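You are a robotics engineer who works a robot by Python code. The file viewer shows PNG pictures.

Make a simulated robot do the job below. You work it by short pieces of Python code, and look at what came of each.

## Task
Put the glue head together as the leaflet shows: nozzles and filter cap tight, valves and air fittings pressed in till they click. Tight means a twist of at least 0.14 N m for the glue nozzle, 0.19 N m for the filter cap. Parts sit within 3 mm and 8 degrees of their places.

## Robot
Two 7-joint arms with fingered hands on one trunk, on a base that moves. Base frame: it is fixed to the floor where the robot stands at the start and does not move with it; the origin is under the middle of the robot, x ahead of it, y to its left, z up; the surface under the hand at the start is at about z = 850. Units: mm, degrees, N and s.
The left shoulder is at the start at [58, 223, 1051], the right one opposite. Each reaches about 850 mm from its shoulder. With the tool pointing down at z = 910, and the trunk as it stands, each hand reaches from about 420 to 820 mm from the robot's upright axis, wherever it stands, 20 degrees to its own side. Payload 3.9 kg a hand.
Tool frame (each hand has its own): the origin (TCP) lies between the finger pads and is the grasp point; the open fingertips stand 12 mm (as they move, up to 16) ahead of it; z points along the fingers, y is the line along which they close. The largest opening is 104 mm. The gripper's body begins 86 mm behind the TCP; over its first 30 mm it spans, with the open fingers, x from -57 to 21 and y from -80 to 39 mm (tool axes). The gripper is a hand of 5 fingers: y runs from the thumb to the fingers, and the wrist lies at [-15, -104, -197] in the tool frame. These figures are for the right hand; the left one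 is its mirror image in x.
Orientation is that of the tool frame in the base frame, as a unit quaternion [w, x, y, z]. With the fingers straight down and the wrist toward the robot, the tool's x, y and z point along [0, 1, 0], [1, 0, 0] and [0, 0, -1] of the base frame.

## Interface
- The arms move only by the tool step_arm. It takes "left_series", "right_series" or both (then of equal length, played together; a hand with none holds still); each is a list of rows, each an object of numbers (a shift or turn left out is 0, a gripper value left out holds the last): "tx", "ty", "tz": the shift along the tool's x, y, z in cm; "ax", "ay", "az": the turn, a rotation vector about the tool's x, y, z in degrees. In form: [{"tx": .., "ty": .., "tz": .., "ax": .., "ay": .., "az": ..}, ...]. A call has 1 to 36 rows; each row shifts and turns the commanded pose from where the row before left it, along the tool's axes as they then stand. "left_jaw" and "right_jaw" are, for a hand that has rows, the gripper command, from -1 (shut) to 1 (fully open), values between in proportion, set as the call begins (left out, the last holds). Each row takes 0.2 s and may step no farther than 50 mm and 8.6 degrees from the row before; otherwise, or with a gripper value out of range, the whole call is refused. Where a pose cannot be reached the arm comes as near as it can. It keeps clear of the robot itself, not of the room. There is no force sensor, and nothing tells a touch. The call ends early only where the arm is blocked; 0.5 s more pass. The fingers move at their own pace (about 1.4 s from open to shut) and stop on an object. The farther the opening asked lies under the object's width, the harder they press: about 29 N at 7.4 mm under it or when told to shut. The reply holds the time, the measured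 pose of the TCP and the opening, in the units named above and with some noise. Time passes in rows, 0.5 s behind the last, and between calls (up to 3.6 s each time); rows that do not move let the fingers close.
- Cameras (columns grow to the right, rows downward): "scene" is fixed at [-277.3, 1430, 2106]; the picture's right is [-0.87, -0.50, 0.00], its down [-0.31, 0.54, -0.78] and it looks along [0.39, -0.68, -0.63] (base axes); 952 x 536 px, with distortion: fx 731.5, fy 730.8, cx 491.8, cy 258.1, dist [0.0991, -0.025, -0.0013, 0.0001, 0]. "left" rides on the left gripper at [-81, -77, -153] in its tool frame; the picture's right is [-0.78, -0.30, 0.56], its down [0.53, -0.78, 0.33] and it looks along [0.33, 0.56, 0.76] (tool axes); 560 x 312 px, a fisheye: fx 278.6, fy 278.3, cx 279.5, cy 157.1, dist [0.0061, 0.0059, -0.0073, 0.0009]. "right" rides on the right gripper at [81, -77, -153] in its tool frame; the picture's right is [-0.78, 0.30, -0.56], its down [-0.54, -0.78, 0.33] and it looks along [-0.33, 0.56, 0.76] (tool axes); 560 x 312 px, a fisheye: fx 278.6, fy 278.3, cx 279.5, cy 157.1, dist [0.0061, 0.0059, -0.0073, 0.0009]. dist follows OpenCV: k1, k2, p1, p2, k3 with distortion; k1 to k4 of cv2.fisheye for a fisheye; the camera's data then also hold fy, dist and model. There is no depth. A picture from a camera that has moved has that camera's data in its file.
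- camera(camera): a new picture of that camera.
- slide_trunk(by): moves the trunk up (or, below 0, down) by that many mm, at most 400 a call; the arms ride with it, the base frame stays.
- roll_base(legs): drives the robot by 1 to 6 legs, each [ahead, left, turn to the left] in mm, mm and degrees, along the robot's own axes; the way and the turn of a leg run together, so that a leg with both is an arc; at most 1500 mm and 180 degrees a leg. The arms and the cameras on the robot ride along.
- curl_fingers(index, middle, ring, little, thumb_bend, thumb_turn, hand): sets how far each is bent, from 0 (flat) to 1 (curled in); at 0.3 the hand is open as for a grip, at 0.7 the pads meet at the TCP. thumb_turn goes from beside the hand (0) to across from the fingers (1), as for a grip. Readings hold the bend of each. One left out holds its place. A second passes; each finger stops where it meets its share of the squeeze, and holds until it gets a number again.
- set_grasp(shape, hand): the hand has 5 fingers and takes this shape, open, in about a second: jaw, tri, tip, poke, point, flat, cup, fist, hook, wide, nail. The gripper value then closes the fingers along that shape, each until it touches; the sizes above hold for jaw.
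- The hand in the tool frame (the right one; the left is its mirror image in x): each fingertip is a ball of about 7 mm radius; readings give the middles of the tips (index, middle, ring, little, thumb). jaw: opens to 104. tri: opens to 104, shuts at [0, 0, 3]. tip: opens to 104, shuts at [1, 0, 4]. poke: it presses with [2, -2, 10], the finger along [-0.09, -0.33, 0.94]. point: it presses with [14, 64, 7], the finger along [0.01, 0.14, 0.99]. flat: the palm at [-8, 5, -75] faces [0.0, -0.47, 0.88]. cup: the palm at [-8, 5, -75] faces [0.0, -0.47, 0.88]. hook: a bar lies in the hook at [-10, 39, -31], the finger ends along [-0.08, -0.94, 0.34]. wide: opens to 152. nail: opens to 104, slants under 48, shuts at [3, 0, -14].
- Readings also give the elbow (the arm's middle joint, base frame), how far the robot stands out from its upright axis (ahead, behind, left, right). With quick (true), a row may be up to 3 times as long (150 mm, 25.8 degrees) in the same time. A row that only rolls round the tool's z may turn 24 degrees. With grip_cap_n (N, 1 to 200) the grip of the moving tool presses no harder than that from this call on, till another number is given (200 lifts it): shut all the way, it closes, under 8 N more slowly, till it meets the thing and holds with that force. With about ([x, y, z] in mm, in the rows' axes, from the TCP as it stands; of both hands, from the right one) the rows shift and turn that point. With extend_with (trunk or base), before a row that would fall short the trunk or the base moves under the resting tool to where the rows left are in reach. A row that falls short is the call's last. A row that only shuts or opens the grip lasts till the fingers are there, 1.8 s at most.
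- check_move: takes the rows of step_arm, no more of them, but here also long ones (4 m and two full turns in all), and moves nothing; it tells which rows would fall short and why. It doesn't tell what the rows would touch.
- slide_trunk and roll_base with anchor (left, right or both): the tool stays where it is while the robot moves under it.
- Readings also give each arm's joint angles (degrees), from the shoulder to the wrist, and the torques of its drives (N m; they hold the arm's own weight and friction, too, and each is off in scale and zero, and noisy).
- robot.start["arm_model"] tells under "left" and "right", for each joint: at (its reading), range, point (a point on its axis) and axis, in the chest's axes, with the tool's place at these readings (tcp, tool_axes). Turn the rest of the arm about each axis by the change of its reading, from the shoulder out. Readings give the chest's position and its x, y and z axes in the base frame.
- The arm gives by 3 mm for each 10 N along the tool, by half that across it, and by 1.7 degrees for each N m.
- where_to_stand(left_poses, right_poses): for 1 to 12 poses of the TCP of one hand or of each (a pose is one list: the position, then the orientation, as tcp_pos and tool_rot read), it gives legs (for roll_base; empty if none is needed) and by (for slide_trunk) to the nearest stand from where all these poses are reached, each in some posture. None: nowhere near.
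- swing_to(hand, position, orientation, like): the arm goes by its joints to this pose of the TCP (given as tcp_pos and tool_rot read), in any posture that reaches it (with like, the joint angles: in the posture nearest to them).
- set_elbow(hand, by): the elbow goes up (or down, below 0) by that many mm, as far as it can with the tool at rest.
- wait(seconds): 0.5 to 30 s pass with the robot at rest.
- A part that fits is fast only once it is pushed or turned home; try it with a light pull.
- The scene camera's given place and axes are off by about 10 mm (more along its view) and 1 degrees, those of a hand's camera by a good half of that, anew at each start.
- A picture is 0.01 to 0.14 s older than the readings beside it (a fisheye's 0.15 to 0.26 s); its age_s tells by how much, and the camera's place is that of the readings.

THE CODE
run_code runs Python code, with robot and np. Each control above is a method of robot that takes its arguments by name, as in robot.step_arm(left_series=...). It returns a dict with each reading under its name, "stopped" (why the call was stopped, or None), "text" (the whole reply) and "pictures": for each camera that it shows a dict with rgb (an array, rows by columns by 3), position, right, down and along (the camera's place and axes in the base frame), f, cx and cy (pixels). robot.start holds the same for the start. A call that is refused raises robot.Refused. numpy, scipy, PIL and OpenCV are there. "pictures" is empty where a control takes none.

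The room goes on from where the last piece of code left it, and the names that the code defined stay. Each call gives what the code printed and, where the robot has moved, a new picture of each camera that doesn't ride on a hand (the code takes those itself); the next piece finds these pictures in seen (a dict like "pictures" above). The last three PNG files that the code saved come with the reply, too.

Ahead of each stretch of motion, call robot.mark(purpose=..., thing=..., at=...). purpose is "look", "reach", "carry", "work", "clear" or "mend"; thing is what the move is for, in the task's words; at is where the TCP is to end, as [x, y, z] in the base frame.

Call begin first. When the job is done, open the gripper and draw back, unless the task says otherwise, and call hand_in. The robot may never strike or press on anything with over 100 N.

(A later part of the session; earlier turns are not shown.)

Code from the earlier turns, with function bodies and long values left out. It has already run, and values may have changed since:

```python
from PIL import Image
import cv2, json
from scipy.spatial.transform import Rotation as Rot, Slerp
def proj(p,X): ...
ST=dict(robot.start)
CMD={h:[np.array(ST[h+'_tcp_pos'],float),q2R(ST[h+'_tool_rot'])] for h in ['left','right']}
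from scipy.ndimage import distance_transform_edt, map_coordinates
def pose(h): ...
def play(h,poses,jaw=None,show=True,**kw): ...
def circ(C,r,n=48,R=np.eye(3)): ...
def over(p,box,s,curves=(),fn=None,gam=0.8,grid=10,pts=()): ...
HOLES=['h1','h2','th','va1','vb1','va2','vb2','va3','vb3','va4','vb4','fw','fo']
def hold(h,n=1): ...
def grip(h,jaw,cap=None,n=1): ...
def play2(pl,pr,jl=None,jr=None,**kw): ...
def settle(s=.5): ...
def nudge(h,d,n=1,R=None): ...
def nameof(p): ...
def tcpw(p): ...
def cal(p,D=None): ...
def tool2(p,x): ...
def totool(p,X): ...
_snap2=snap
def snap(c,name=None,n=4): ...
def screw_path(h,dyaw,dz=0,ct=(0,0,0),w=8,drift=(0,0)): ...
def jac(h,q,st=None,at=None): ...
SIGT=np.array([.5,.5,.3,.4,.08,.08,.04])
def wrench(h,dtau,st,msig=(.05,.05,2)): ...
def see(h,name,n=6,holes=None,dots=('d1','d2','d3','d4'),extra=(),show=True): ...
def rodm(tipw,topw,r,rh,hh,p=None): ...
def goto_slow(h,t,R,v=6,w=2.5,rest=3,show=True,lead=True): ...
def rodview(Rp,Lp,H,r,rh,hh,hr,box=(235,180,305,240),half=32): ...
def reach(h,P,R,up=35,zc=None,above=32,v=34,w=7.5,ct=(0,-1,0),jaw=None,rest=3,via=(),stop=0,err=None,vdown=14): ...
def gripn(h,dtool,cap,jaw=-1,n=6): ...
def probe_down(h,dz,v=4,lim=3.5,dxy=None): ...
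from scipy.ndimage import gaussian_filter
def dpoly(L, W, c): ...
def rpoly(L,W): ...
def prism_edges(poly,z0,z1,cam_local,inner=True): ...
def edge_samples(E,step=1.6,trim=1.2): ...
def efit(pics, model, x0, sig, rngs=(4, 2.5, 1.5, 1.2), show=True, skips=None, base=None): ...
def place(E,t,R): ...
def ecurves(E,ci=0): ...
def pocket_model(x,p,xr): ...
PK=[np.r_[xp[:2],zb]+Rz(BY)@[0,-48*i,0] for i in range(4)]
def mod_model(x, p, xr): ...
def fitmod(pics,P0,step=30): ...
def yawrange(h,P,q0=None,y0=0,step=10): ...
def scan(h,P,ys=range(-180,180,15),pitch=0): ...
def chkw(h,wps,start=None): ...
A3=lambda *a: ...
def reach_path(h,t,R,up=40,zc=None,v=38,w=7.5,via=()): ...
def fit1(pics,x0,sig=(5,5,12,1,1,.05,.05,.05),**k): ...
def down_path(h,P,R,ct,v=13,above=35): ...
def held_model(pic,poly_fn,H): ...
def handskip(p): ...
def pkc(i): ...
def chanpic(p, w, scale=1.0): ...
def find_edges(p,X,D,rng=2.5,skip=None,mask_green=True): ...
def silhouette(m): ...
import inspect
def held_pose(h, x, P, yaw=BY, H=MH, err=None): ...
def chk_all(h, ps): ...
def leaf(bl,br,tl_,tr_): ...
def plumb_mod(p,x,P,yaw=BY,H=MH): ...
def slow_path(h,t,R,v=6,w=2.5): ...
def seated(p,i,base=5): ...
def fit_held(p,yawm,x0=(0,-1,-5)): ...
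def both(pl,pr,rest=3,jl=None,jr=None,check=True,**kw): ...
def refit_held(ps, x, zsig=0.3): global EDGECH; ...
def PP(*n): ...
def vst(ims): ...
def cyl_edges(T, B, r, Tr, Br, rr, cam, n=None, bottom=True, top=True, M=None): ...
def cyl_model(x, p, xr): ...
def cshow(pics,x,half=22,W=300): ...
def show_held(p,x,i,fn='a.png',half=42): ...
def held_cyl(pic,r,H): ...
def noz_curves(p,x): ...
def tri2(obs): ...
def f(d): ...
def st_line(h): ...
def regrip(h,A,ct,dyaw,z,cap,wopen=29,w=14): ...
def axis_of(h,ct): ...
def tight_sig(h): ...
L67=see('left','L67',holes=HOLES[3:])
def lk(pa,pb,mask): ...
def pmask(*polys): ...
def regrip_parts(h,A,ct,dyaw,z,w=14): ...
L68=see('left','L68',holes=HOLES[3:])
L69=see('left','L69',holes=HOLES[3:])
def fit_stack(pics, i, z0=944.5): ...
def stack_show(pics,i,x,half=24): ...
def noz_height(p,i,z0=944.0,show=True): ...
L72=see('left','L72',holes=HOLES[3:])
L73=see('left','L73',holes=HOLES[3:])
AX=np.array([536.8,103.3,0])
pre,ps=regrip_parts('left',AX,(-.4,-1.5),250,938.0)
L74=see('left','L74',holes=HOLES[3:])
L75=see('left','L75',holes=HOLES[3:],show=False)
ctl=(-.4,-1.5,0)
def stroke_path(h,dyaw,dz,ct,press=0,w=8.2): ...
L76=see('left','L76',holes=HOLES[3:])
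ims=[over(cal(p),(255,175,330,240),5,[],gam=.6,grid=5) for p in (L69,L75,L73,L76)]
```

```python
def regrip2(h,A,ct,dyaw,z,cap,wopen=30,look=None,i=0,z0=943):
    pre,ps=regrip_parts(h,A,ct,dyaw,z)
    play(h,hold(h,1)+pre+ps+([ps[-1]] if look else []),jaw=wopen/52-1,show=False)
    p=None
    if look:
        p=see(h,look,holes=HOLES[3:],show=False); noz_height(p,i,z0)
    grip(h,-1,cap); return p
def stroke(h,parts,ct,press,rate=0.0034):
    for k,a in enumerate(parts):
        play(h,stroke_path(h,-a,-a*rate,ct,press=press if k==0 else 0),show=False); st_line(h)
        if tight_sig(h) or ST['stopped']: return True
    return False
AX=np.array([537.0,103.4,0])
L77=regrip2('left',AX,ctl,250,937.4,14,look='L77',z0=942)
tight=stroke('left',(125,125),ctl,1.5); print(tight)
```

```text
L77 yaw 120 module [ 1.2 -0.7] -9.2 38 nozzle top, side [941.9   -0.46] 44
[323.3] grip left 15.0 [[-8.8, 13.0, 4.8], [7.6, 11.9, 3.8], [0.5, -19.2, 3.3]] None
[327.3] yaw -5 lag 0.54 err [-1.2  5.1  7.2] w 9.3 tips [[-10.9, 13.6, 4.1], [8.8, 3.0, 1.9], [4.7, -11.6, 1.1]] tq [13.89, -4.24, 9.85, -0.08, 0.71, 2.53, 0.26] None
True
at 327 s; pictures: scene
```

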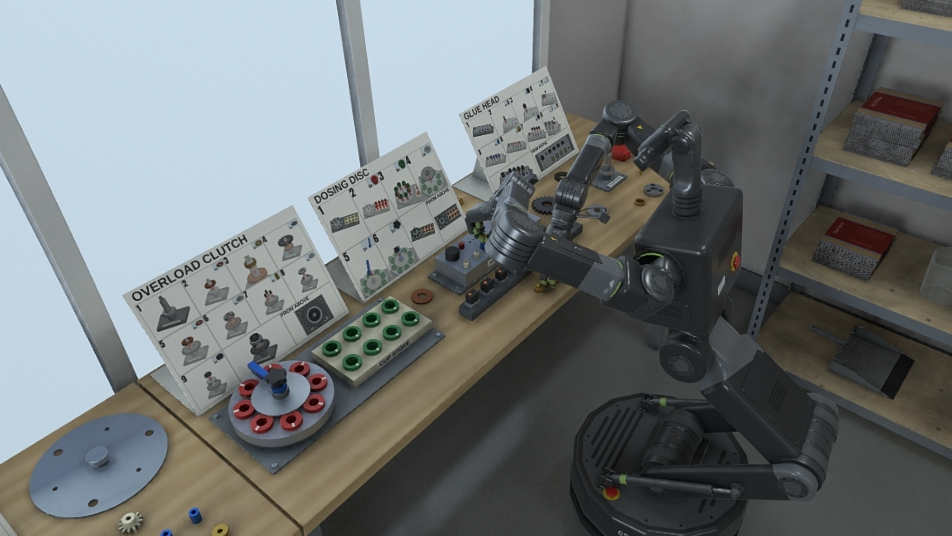

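```python
L78=see('left','L78',holes=HOLES[3:]); 
print(wrench('left',np.array(ST['left_joint torques'])-np.array([14.84,-0.47,7.11,-3.0,-0.6,0.25,-0.03]),ST))
print(ST['left_bend'],ST['left_fingertips'])
ims=[over(cal(p),(235,150,345,250),5,[],gam=.6,grid=10) for p in (L72,L78)]
Image.fromarray(np.hstack(ims)).save('a.png')
```

```text
L78 lm ['vb1', 'va2', 'vb2', 'va3', 'vb3', 'va4', 'vb4', 'fw', 'fo'] PE [ 1.54 -0.97 -1.2  -0.02  0.01  0.12] tcp [538.24 108.09 941.55] ERR [-0.29  4.42  6.08]
(array([ -3.66, -10.9 ,  -1.6 ,  -0.01,   0.  ,  -0.07]), array([0.66, 0.43, 0.78, 0.05, 0.05, 0.05]))
[0.64, 0.72, 1.0, 1.0, 0.64, 1.0] [[-10.9, 13.6, 4.1], [8.8, 3.0, 1.9], [25.2, -3.6, -65.0], [36.8, -6.0, -71.0], [4.7, -11.6, 1.1]]
at 327 s; pictures: a.png
```

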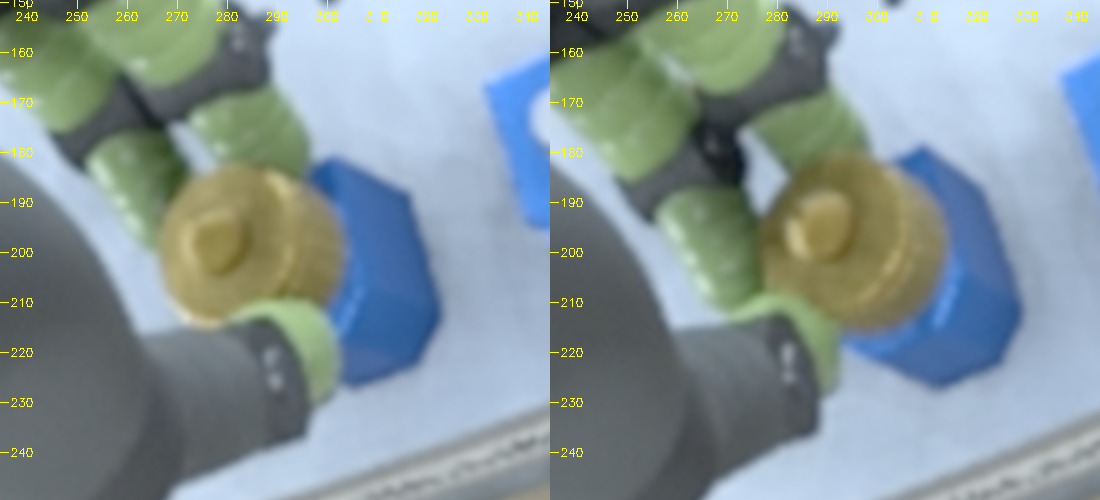

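```python
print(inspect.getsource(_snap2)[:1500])
def tqavg(h,n=8):
    T=[];F=[]
    for _ in range(n):
        r=robot.camera(camera=h); T.append(r[h+'_joint torques']); F.append(r[h+'_fingertips'])
    return np.mean(T,0),np.std(T,0),np.mean(F,0)
robot.mark(purpose='mend',thing='glue nozzle',at=[float(v) for v in CMD['left'][0]])
play('left',hold('left',1)+nudge('left',[0,0,1.6],1)*2,jaw=31/52-1,show=False); st_line('left')
L79=see('left','L79',holes=HOLES[3:]); noz_height(L79,0,941.7)
m,ends=held_cyl(L79,11.85,12.2); x,n=efit([L79],m,[-.3,-1.2,0.5,0,0],[2,2,.7,.1,.1],rngs=(2.5,1.5,1.2))
print(totool(L79,np.r_[PK[0][:2],941.7]))
print(tqavg('left'))
over(cal(L79),(235,150,345,250),6,ecurves(m(x,cal(L79),x)),gam=.6,grid=10,fn='a.png');
```

```text
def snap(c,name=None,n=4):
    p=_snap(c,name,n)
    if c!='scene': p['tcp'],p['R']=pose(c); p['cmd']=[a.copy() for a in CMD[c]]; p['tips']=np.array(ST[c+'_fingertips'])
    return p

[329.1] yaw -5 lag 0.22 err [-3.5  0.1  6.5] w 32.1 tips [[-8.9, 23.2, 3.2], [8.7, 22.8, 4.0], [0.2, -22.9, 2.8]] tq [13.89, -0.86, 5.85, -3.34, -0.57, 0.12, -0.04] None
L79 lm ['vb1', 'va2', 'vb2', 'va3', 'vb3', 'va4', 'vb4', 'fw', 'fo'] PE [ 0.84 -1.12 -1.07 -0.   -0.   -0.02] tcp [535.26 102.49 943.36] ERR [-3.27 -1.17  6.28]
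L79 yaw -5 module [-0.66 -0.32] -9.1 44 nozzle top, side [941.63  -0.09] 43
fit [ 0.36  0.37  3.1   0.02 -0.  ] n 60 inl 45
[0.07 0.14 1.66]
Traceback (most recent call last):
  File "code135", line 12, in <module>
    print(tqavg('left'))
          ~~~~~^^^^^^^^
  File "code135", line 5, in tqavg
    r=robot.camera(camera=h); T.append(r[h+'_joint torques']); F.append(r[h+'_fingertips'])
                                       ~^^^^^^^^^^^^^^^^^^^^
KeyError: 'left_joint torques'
at 329 s; pictures: scene
```

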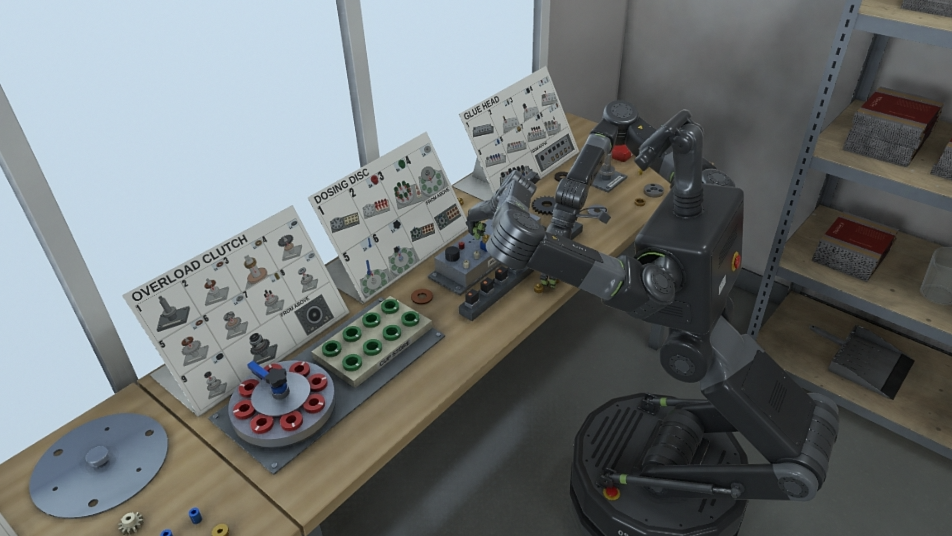

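```python
robot.mark(purpose='work',thing='glue nozzle',at=[float(v) for v in CMD['left'][0]])
play('left',nudge('left',CMD['left'][1]@np.array([.6,1.5,2.2]),1),show=False); tq_free=np.array(ST['left_joint torques']); st_line('left')
grip('left',-1,20); st_line('left'); tq0=np.array(ST['left_joint torques']); 
def twist_info(h,tq0):
    x,s=wrench(h,np.array(ST[h+'_joint torques'])-tq0,ST); print('    F',x[:3].round(1),'Mz',x[5].round(3),'+-',s[5].round(3)); return x
for a in (8,6,6):
    play('left',screw_path('left',-a,ct=ctl,w=5),show=False); st_line('left'); x=twist_info('left',0.5*(tq0+tq_free))
    if x[5]<-0.24: break
L80=snap('left','L80',4); over(cal(L80),(235,150,345,250),6,[],gam=.6,grid=10,fn='a.png');
```

```text
[329.6] yaw -5 lag 0.22 err [-3.9 -0.3  8.1] w 32.1 tips [[-8.9, 23.2, 3.2], [8.7, 22.8, 4.0], [0.2, -22.9, 2.8]] tq [13.21, -0.98, 6.05, -3.54, -0.61, 0.2, -0.03] None
[332.0] grip left 15.6 [[-9.2, 13.3, 3.6], [8.8, 12.7, 3.2], [-0.4, -15.3, 1.9]] None
[332.0] yaw -5 lag 0.22 err [-4.   0.8  6.7] w 15.6 tips [[-9.2, 13.3, 3.6], [8.8, 12.7, 3.2], [-0.4, -15.3, 1.9]] tq [14.58, -1.33, 7.05, -3.96, -0.84, 0.29, 0.09] None
[333.1] yaw -13 lag 0.34 err [-3.5  0.7  7.2] w 15.7 tips [[-8.9, 14.5, 4.2], [8.8, 12.7, 3.2], [-2.5, -14.6, 2.1]] tq [14.57, -1.26, 7.74, -4.22, -0.91, 0.9, 0.09] None
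    F [ 1.5 -2.3  1.3] Mz -0.059 +- 0.054
[334.0] yaw -19 lag 0.36 err [-3.6  0.7  6.8] w 14.9 tips [[-8.9, 14.5, 4.2], [9.3, 12.4, 2.6], [-3.3, -15.0, 1.9]] tq [14.49, -1.18, 7.9, -3.38, -0.62, 1.02, -0.05] None
    F [-0.3 -2.4  1.6] Mz -0.242 +- 0.055
at 334 s; pictures: scene, a.png
```

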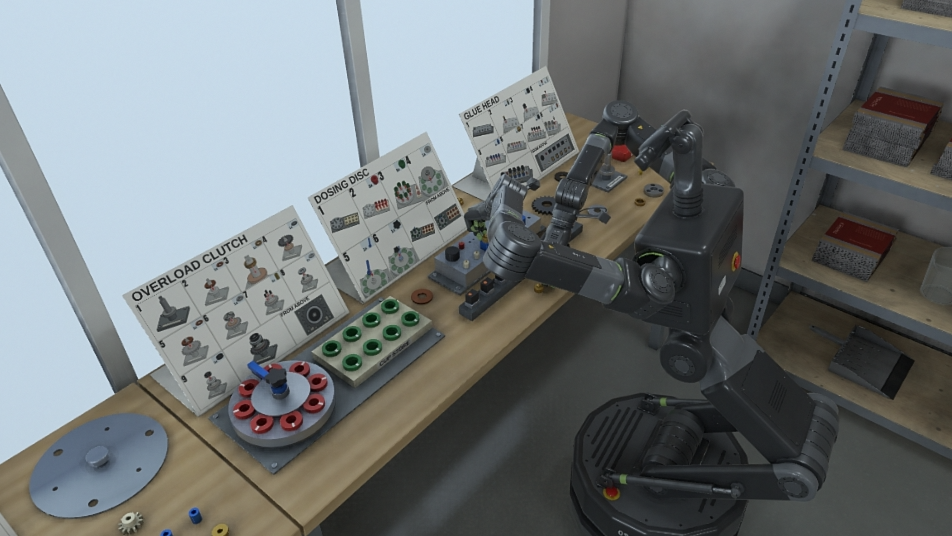

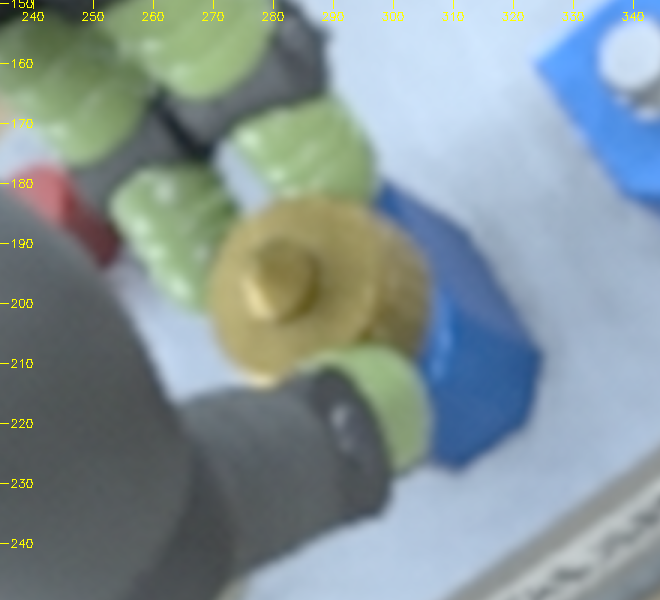

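```python
play('left',screw_path('left',-5,ct=ctl,w=5),show=False); st_line('left'); x=twist_info('left',0.5*(tq0+tq_free)); tqT=np.array(ST['left_joint torques'])
L81=snap('left','L81',4); over(cal(L81),(235,150,345,250),6,[],gam=.6,grid=10,fn='a.png');
```

```text
[335.0] yaw -24 lag 1.00 err [-4.5  1.5  7.2] w 14.6 tips [[-8.9, 14.5, 4.2], [10.4, 12.3, 3.2], [-3.3, -15.3, 2.5]] tq [14.78, -1.93, 8.27, -3.17, -0.5, 1.31, -0.03] None
    F [-0.3 -3.8  1.8] Mz -0.28 +- 0.055
at 335 s; pictures: scene, a.png
```

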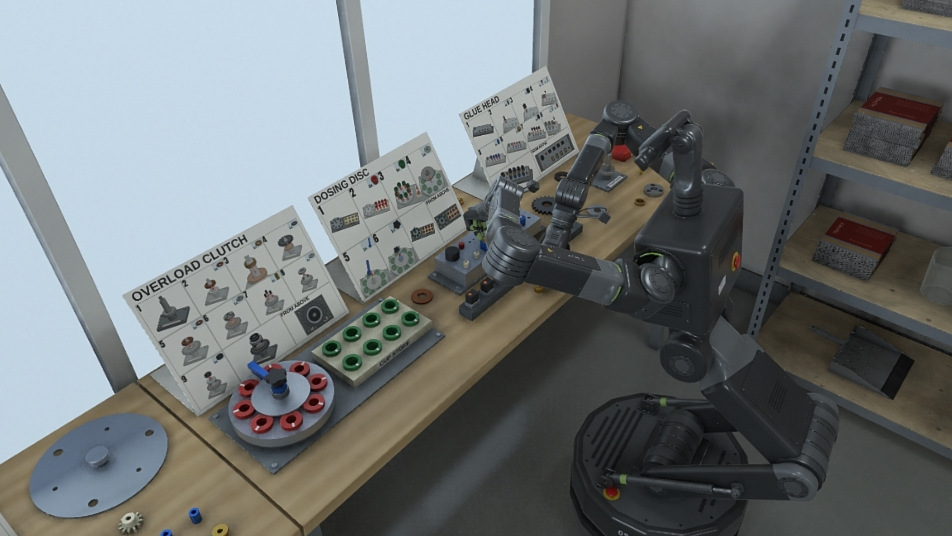

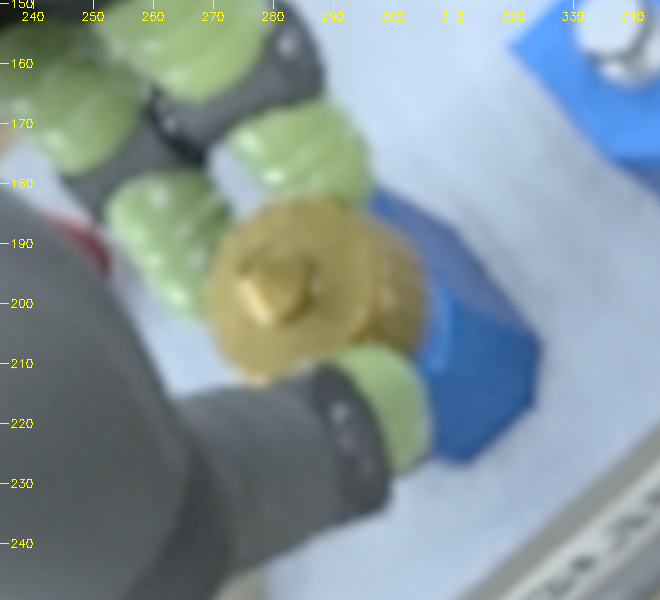

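```python
robot.mark(purpose='clear',thing='glue nozzle',at=[float(v) for v in CMD['left'][0]+[0,0,50]])
play2(hold('left',1),hold('right',1),jl=38/52-1,jr=-1,grip_cap_n=15)
st_line('left'); print(wrench('left',tqT-np.array(ST['left_joint torques']),ST)); st_line('right')
L82=see('left','L82',holes=HOLES[3:]); noz_height(L82,0,941.7)
R53=snap('right','R53',6)
m,ends=held_cyl(R53,11.85,12.2); xnr,n=efit([R53],m,[.3,-1.5,0,0,0],[2,2,.3,.1,.1],rngs=(2.5,1.5,1.2))
q=cal(R53)
Image.fromarray(np.hstack([over(cal(L82),(245,160,335,250),6,[],gam=.6,grid=10),over(q,(230,165,320,255),6,ecurves(m(xnr,q,xnr)),gam=.6,grid=10)])).save('a.png')
```

```text
[337.4] left tcp [536.4 103.9 942.7] ypr [-23.67   0.06   0.1 ] err [-3.68  0.28  7.83] rerr [ 0.06 -0.1   0.33] w 38.1 stopped None
    q [132.8, 38.5, -115.5, 108.2, 85.0, -52.3, 50.1] tq [14.01, -1.56, 6.66, -3.03, -0.36, 0.43, 0.0]
[337.4] right tcp [343.9  75.4 862.7] ypr [90.46 -0.   -0.34] err [-2.73 -0.7   1.3 ] rerr [-0.   -0.34  0.46] w 15.6 stopped None
    q [114.4, 21.9, -102.8, 118.8, 94.6, -40.4, 6.1] tq [14.83, 0.7, 6.75, -1.38, 0.05, 0.69, 0.03]
[337.4] yaw -24 lag 0.33 err [-2.8 -0.   7.8] w 38.1 tips [[-8.6, 25.8, 3.8], [9.0, 26.5, 3.4], [-0.5, -27.1, 3.4]] tq [14.01, -1.56, 6.66, -3.03, -0.36, 0.43, 0.0] None
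(array([ 1.44, -2.85,  1.77, -0.01,  0.  , -0.19]), array([0.65, 0.49, 0.78, 0.05, 0.05, 0.06]))
[337.4] yaw 90 lag 0.46 err [-2.9 -1.7  0.7] w 15.6 tips [[10.3, 13.9, 4.6], [-9.3, 14.3, 4.2], [-1.1, -15.5, 2.5]] tq [14.83, 0.7, 6.75, -1.38, 0.05, 0.69, 0.03] None
L82 lm ['vb1', 'va2', 'vb2', 'va3', 'vb3', 'va4', 'vb4', 'fw', 'fo'] PE [-1.06 -0.12  0.05  0.03  0.    0.01] tcp [537.12 103.19 942.77] ERR [-2.96 -0.44  7.9 ]
L82 yaw -24 module [-0.8   0.13] -8.9 57 nozzle top, side [941.4    0.42] 51
fit [ 0.41 -0.53  0.05  0.   -0.  ] n 18 inl 13
at 337 s; pictures: scene, a.png
```

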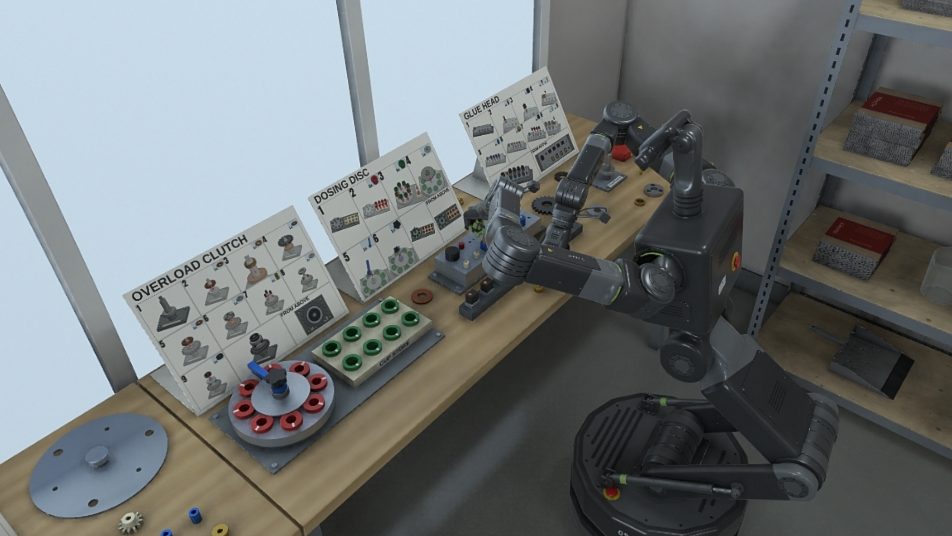

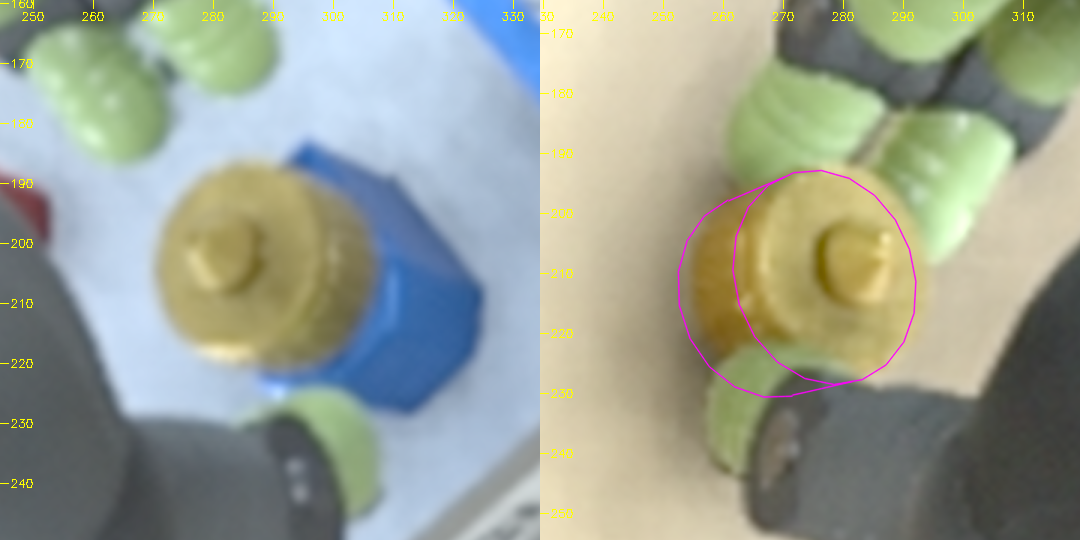

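```python
def unwrap(p,T,r=11.8,zs=np.arange(1,12,.25),th=np.arange(-80,81,1.),ref=None):
    q=cal(p); t,R=tcpw(p); a0=np.arctan2(*(q['position']-T)[[1,0]]); TH=a0+np.radians(th)
    X=np.stack([T[0]+r*np.cos(TH)[None]+0*zs[:,None],T[1]+r*np.sin(TH)[None]+0*zs[:,None],T[2]-zs[:,None]+0*TH[None]],-1)
    uv=proj(q,X.reshape(-1,3)); g=p['rgbf'].mean(2); return map_coordinates(g,[uv[:,1],uv[:,0]],order=3).reshape(len(zs),len(th)),np.degrees(a0)
ims=[]
for p in (L79,L80,L81,L82):
    m,ends=held_cyl(p,11.85,12.2); x0={'L79':[.36,.37,3.1],'L80':[-1.6,.8,0],'L81':[-1.4,.8,0],'L82':[-1.5,-1.5,1.5]}[nameof(p)]
    x,n=efit([p],m,x0+[0,0],[2,2,.3,.1,.1],rngs=(2.5,1.5,1.2),show=False); U,a0=unwrap(p,tool2(p,x[:3])); 
    Uh=U-gaussian_filter(U,(0,7)); print(nameof(p),x[:3],n,round(a0,1))
    ims.append(np.hstack([cv2.resize(np.clip(128+Uh*14,0,255).astype(np.uint8),None,fx=5,fy=5)[...,None].repeat(3,2),cv2.resize(over(cal(p),(262,176,318,226),5,ecurves(m(x,cal(p),x)),grid=0),(246,220))]))
Image.fromarray(vst(ims)).save('a.png')
```

```text
L79 [0.38 0.4  3.15] 45 -141.0
L80 [-2.45  0.55  0.05] 26 -155.2
L81 [-1.93  0.86  0.07] 26 -159.9
L82 [-1.13 -2.34  1.52] 51 -159.1
at 337 s; pictures: a.png
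```

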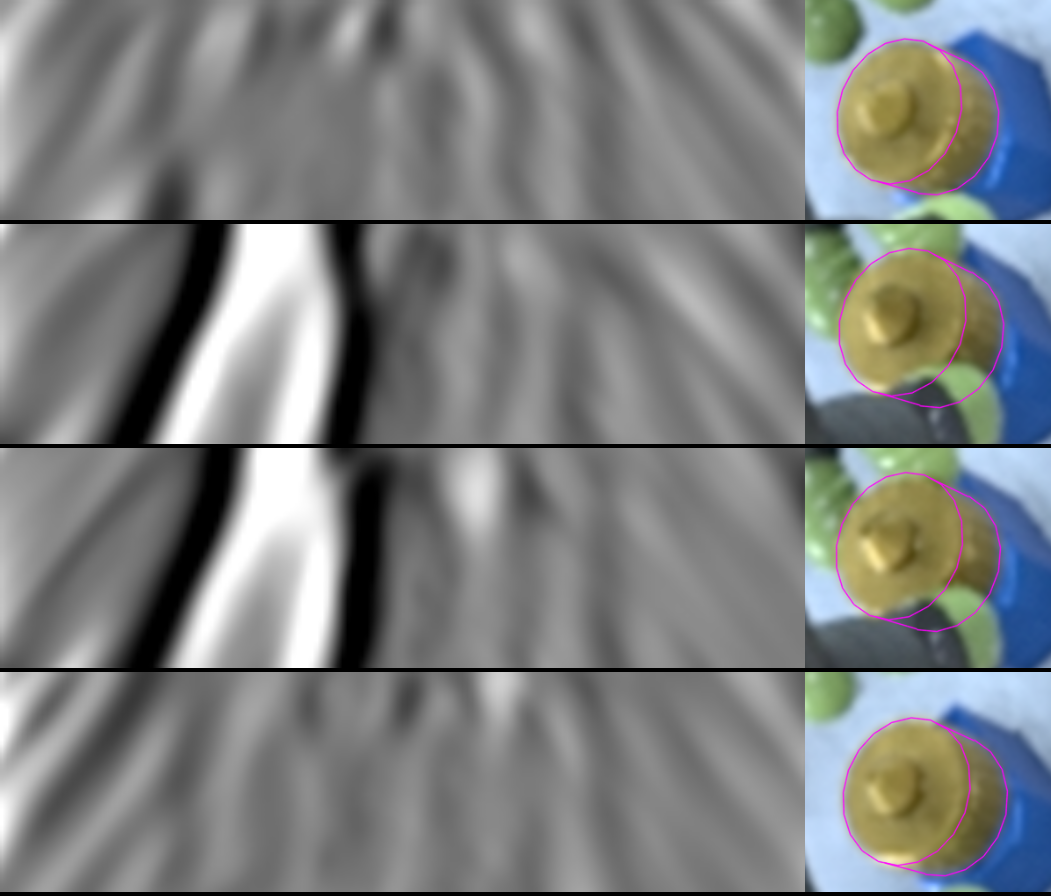

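```python
robot.mark(purpose='work',thing='glue nozzle',at=[float(v) for v in CMD['left'][0]])
play('left',nudge('left',CMD['left'][1]@np.array([-.8,-1.2,1.2]),1),jaw=28/52-1,show=False); tq_free=np.array(ST['left_joint torques']); st_line('left')
grip('left',-1,29); st_line('left'); tq0=np.array(ST['left_joint torques'])
for a in (12,6):
    play('left',screw_path('left',-a,ct=(-.3,-1,0),w=5),show=False); st_line('left'); x=twist_info('left',0.5*(tq0+tq_free))
    if x[5]<-0.33: break
tqT=np.array(ST['left_joint torques'])
L83=snap('left','L83',4); over(cal(L83),(235,150,345,250),6,[],gam=.6,grid=10,fn='a.png');
```

```text
[338.1] yaw -24 lag 0.33 err [-3.4 -0.9  7.4] w 28.5 tips [[-7.3, 20.5, 3.9], [8.7, 21.9, 4.0], [0.0, -20.8, 2.9]] tq [13.22, -2.17, 6.71, -3.11, -0.35, 0.32, -0.05] None
[339.3] grip left 16.9 [[-9.8, 13.4, 3.9], [8.6, 14.8, 3.1], [-0.7, -14.4, 1.7]] None
[339.3] yaw -24 lag 0.43 err [-2.9 -0.6  7.3] w 16.9 tips [[-9.8, 13.4, 3.9], [8.6, 14.8, 3.1], [-0.7, -14.4, 1.7]] tq [14.22, -0.76, 6.58, -2.78, -0.59, 0.45, -0.06] None
[340.7] yaw -36 lag 0.62 err [-3.2 -0.3  6.9] w 13.2 tips [[-9.4, 13.3, 2.9], [8.0, 14.1, 2.8], [-4.2, -14.9, 2.8]] tq [15.22, -2.0, 7.25, -2.51, -0.24, 0.83, -0.03] None
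    F [-0.9 -1.5  1.7] Mz -0.068 +- 0.057
[341.5] yaw -42 lag 0.67 err [-3.1 -0.   7.7] w 13.5 tips [[-8.2, 13.0, 3.5], [8.0, 14.1, 2.8], [-3.9, -16.0, 2.0]] tq [14.23, -1.11, 7.45, -3.07, -0.22, 0.85, -0.17] None
    F [-0.4 -1.2  1.6] Mz -0.229 +- 0.059
at 342 s; pictures: scene, a.png
```

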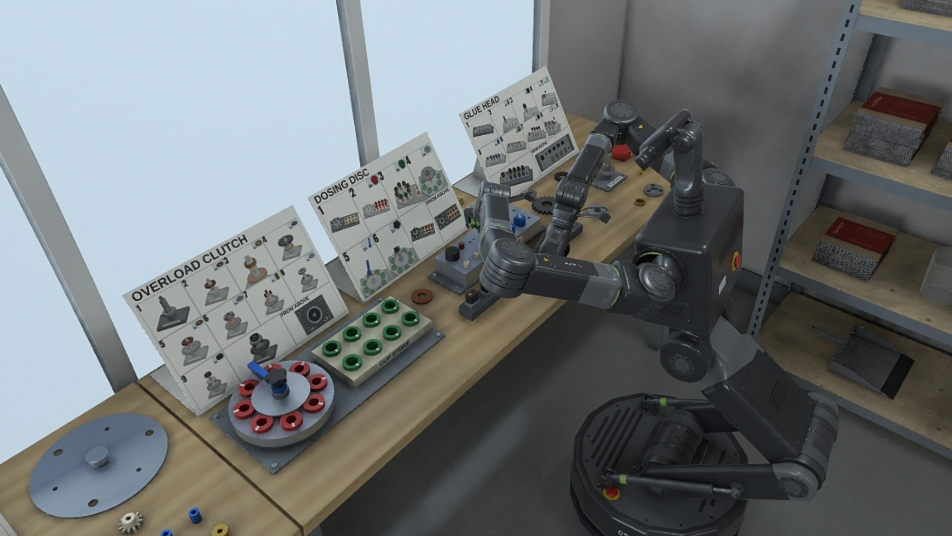

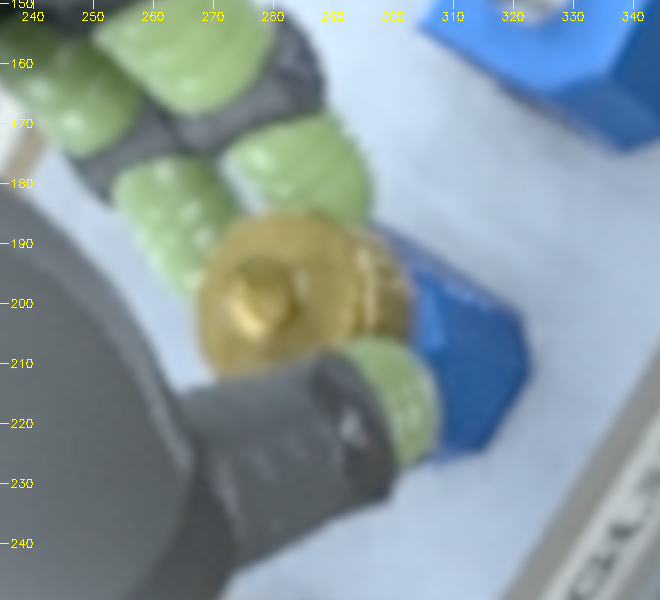

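```python
def tqavg(h,n=6,first=True):
    T=[ST[h+'_joint torques']] if first else []; Lg=[]; F=[]
    for _ in range(n):
        settle(.5); T.append(ST[h+'_joint torques']); t,R=pose(h); Lg.append(np.degrees(Rot.from_matrix(R@CMD[h][1].T).as_rotvec())[2]); F.append(ST[h+'_fingertips'][4])
    T=np.array(T); print('tq',T.mean(0).round(3).tolist(),'sd',T.std(0,ddof=1).round(2).tolist(),'lag',np.mean(Lg).round(2),'thumb',np.mean(F,0).round(1)); return T.mean(0)
tqT=tqavg('left',6)
print(SIGT); J=jac('left',ST['left_joint angles'],ST); print(J.round(3))
```

```text
tq [14.391, -1.277, 7.25, -3.171, -0.411, 0.714, -0.173] sd [0.52, 0.49, 0.32, 0.21, 0.15, 0.08, 0.05] lag 0.62 thumb [  0.3 -15.3   2.4]
[0.5  0.5  0.3  0.4  0.08 0.08 0.04]
[[ 0.11 -0.    0.47 -0.   -1.   -0.  ]
 [ 0.11  0.37  0.06 -0.47 -0.    0.88]
 [ 0.03 -0.24  0.4  -0.66 -0.67 -0.35]
 [-0.36 -0.18 -0.14  0.23  0.27 -0.93]
 [-0.16 -0.1  -0.02 -0.53  0.84  0.11]
 [ 0.08 -0.18  0.1  -0.84 -0.5  -0.23]
 [-0.01 -0.03  0.01 -0.46  0.4   0.8 ]]
at 345 s; pictures: scene
```

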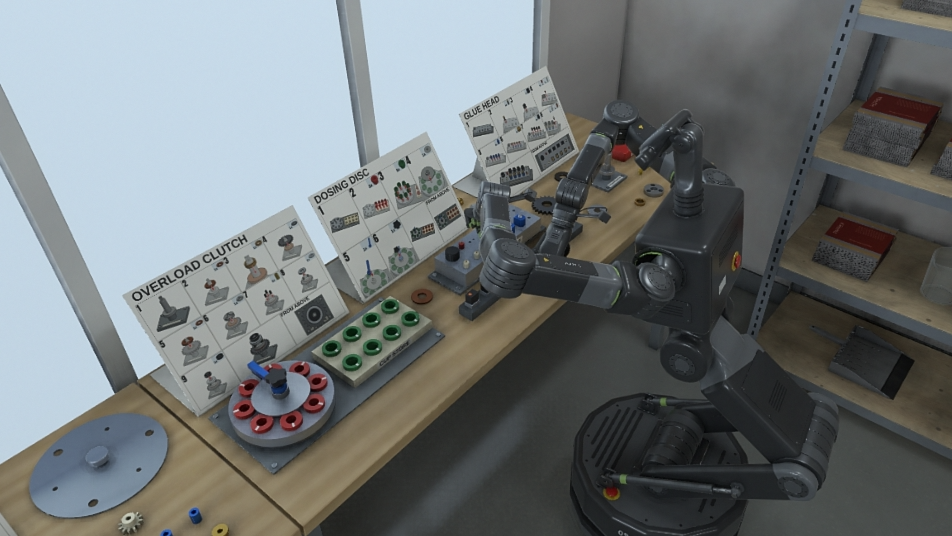

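```python
st_line('left')
L84=snap('left','L84',4)
robot.mark(purpose='clear',thing='glue nozzle',at=[float(v) for v in CMD['left'][0]+[0,0,50]])
play('left',hold('left',1),jaw=39/52-1,show=False); st_line('left')
tqU=tqavg('left',4)
x,s=wrench('left',tqT-tqU,ST); print(x,s)
L85=see('left','L85',holes=HOLES[3:]); noz_height(L85,0,941.5)
Image.fromarray(np.hstack([over(cal(p),(245,160,335,250),4,[],gam=.6,grid=10) for p in (L83,L84,L85)])).save('a.png')
```

```text
[344.7] yaw -42 lag 0.52 err [-4.3 -1.3  7.9] w 13.4 tips [[-8.5, 13.3, 4.0], [11.0, 13.5, 3.4], [3.6, -15.3, 2.3]] tq [14.78, -0.99, 7.6, -3.62, -0.49, 0.76, -0.17] None
[346.4] yaw -42 lag 0.41 err [-4.3 -0.6  7.9] w 39.9 tips [[-8.8, 26.9, 4.1], [7.8, 26.0, 3.9], [0.7, -28.0, 2.6]] tq [13.62, -1.5, 7.12, -2.53, -0.15, 0.6, -0.08] None
tq [13.984, -1.402, 6.95, -2.506, -0.14, 0.644, -0.038] sd [0.26, 0.18, 0.15, 0.05, 0.01, 0.03, 0.03] lag 0.41 thumb [  0.7 -28.    2.6]
[ 1.17  0.66  0.79  0.    0.   -0.13] [0.58 0.54 0.75 0.05 0.05 0.06]
L85 lm ['va1', 'vb2', 'va3', 'vb3', 'va4', 'vb4', 'fw', 'fo', 'd4'] PE [ 1.32  0.94 -0.6  -0.01  0.01  0.06] tcp [535.13 102.15 941.37] ERR [-3.43 -0.92  7.69]
L85 yaw -42 module [-0.56 -0.35] -11.2 58 nozzle top, side [940.92   0.21] 34
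at 348 s; pictures: scene, a.png
```

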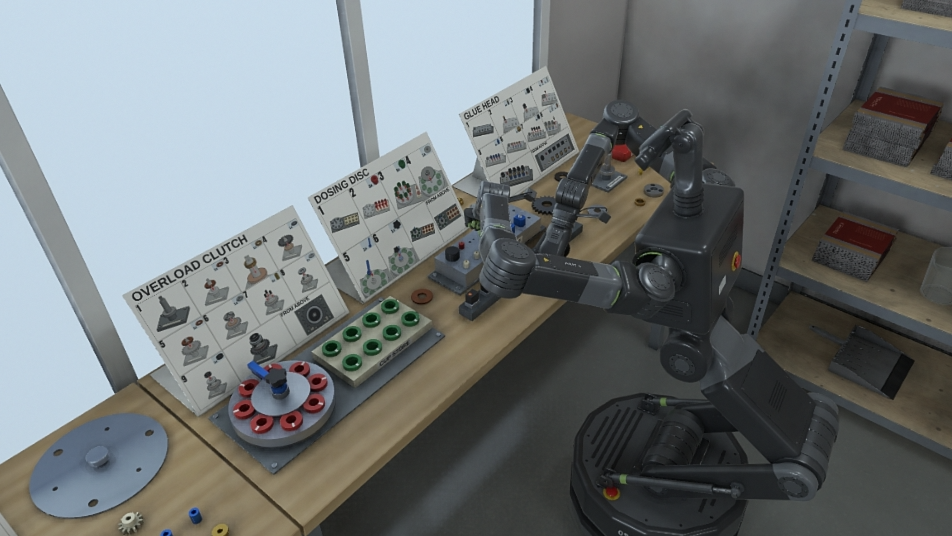

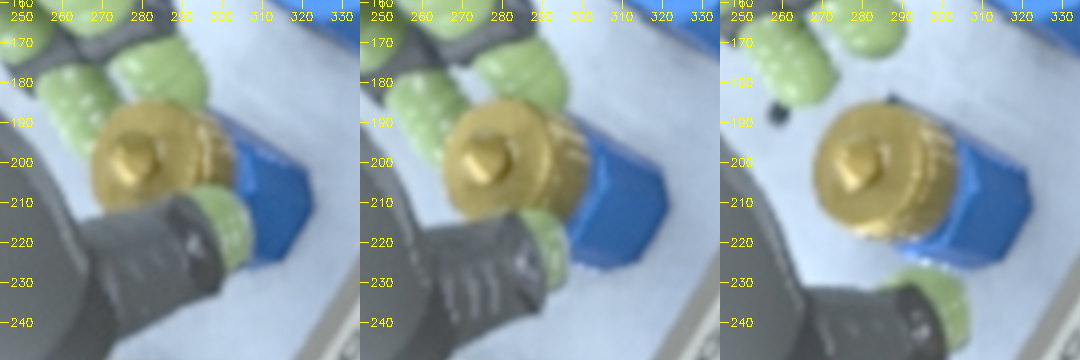

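```python
import linecache
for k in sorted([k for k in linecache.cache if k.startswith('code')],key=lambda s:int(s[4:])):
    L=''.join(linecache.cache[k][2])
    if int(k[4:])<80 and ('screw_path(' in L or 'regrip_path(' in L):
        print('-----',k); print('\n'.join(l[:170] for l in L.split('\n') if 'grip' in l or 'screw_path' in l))
ims=[]
for p,x0 in ((L82,[-1.1,-2.3,1.5]),(L83,[-.5,.3,0]),(L84,[0,.3,0]),(L85,[0,-.5,0])):
    m,ends=held_cyl(p,11.85,12.2)
    x,n=efit([p],m,x0+[0,0],[2,2,.3,.1,.1],rngs=(2.5,1.5,1.2),show=False); U,a0=unwrap(p,tool2(p,x[:3])); 
    Uh=U-gaussian_filter(U,(0,7)); print(nameof(p),x[:3],n,round(a0,1))
    tips={'L82':[[-8.6,25.8,3.8],[9,26.5,3.4],[-.5,-27.1,3.4]],'L83':[[-8.2,13,3.5],[8,14.1,2.8],[-3.9,-16,2]],'L84':[[-8.5,13.3,4],[11,13.5,3.4],[3.6,-15.3,2.3]],'L85':[[-8.8,26.9,4.1],[7.8,26,3.9],[.7,-28,2.6]]}[nameof(p)]
    q=cal(p); cs=ecurves(m(x,q,x))
    for tp in tips:
        C=tool2(p,tp); v=C-q['position']; v/=np.linalg.norm(v); a=np.cross(v,[0,0,1]); a/=np.linalg.norm(a); cs.append((circ(C,7,R=np.array([a,np.cross(v,a),v]).T),1))
    ims.append(np.hstack([cv2.resize(np.clip(128+Uh*14,0,255).astype(np.uint8),None,fx=5,fy=7.5)[...,None].repeat(3,2),cv2.resize(over(q,(250,165,325,250),5,cs,grid=0),(291,330))]))
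Image.fromarray(vst(ims)).save('a.png')
```

```text
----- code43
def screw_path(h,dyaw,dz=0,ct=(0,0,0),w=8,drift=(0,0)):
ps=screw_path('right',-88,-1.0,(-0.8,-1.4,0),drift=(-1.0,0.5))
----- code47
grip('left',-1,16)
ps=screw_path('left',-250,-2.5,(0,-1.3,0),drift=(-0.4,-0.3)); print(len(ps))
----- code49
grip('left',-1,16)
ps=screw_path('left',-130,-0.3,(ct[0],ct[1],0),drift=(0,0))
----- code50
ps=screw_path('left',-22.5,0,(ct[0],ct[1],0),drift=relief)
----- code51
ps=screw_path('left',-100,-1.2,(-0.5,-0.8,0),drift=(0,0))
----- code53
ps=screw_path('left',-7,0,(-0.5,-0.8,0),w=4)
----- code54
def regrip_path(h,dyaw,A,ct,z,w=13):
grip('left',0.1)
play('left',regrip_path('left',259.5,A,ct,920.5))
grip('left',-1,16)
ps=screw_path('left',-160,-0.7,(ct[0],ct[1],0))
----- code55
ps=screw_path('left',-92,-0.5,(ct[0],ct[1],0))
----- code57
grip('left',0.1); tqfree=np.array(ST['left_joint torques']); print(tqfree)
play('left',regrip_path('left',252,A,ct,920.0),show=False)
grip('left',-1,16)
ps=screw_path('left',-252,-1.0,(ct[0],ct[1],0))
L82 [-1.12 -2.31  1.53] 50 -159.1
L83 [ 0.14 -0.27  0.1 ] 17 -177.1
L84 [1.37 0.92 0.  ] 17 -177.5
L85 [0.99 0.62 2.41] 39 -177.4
at 348 s; pictures: a.png
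```

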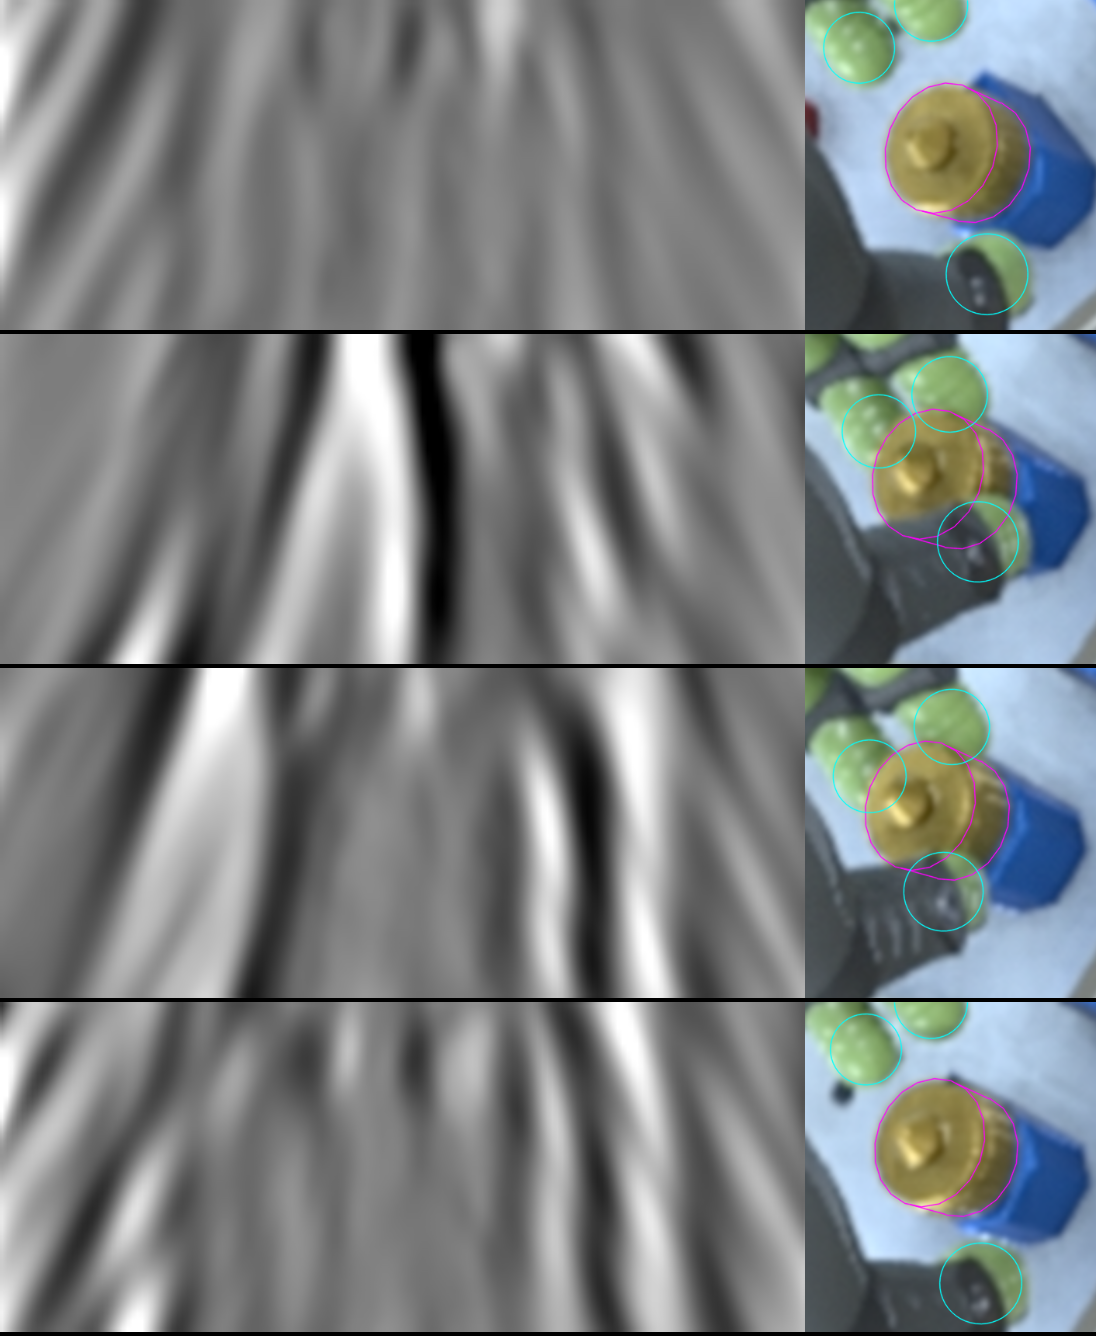

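```python
robot.mark(purpose='work',thing='glue nozzle',at=[float(v) for v in CMD['left'][0]-[0,0,3]])
c,C=CMD['left']; C2=C@Rot.from_rotvec(np.radians([-3,0,0])).as_matrix(); c2=c+C@np.array([-0.8,0.2,3.0])
play('left',[((c+c2)/2,C2),(c2,C2)],jaw=29/52-1,show=False); st_line('left'); tq_free=np.array(ST['left_joint torques'])
L86=see('left','L86',holes=HOLES[3:])
grip('left',-1,29); st_line('left')
L87=snap('left','L87',4)
play('left',screw_path('left',-20,ct=(0.5,-0.5,0),w=7),show=False); st_line('left'); x=twist_info('left',0.5*(tqU+tq_free))
tqT=tqavg('left',2); st_line('left')
L88=snap('left','L88',4)
Image.fromarray(np.hstack([over(cal(p),(245,160,335,250),4,[],gam=.6,grid=10) for p in (L86,L87,L88)])).save('a.png')
```

```text
[349.3] yaw -42 lag 0.32 err [-3.2  0.2  7.7] w 27.3 tips [[-8.7, 19.9, 4.0], [8.7, 21.1, 2.7], [-0.6, -21.1, 2.6]] tq [13.9, -1.46, 6.96, -2.3, -0.14, 0.62, -0.02] None
L86 lm ['va1', 'vb2', 'va3', 'vb3', 'va4', 'vb4', 'fw', 'fo', 'd4'] PE [-0.17 -0.76  0.13 -0.07 -0.    0.06] tcp [534.46 102.04 938.61] ERR [-3.72 -0.3   7.94]
[350.7] grip left 13.5 [[-8.3, 15.0, 3.9], [8.5, 17.7, 5.2], [-0.2, -13.8, 3.0]] None
[350.7] yaw -42 lag 0.58 err [-3.2  1.3  9.1] w 13.5 tips [[-8.3, 15.0, 3.9], [8.5, 17.7, 5.2], [-0.2, -13.8, 3.0]] tq [12.99, -2.86, 6.58, -1.42, 0.21, 0.53, 0.11] None
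[352.0] yaw -62 lag 0.51 err [-1.8  1.8  8.5] w 13.1 tips [[-8.6, 12.5, 3.6], [10.3, 15.5, 3.6], [-5.2, -15.6, 2.7]] tq [13.9, -1.93, 7.53, -0.49, 0.84, 0.52, 0.04] None
    F [-4.4 -1.9  1.3] Mz -0.138 +- 0.063
tq [13.49, -3.08, 7.19, 0.553, 1.177, 0.29, 0.063] sd [0.39, 1.04, 0.42, 1.36, 0.37, 0.32, 0.05] lag 0.86 thumb [ -4.6 -15.4   3. ]
[353.1] yaw -62 lag 0.86 err [-1.2  1.6  7.6] w 12.9 tips [[-9.4, 13.8, 4.4], [8.6, 15.4, 4.7], [-3.3, -15.4, 2.4]] tq [13.13, -3.36, 7.32, 0.06, 1.12, 0.42, 0.03] None
at 353 s; pictures: scene, a.png
```

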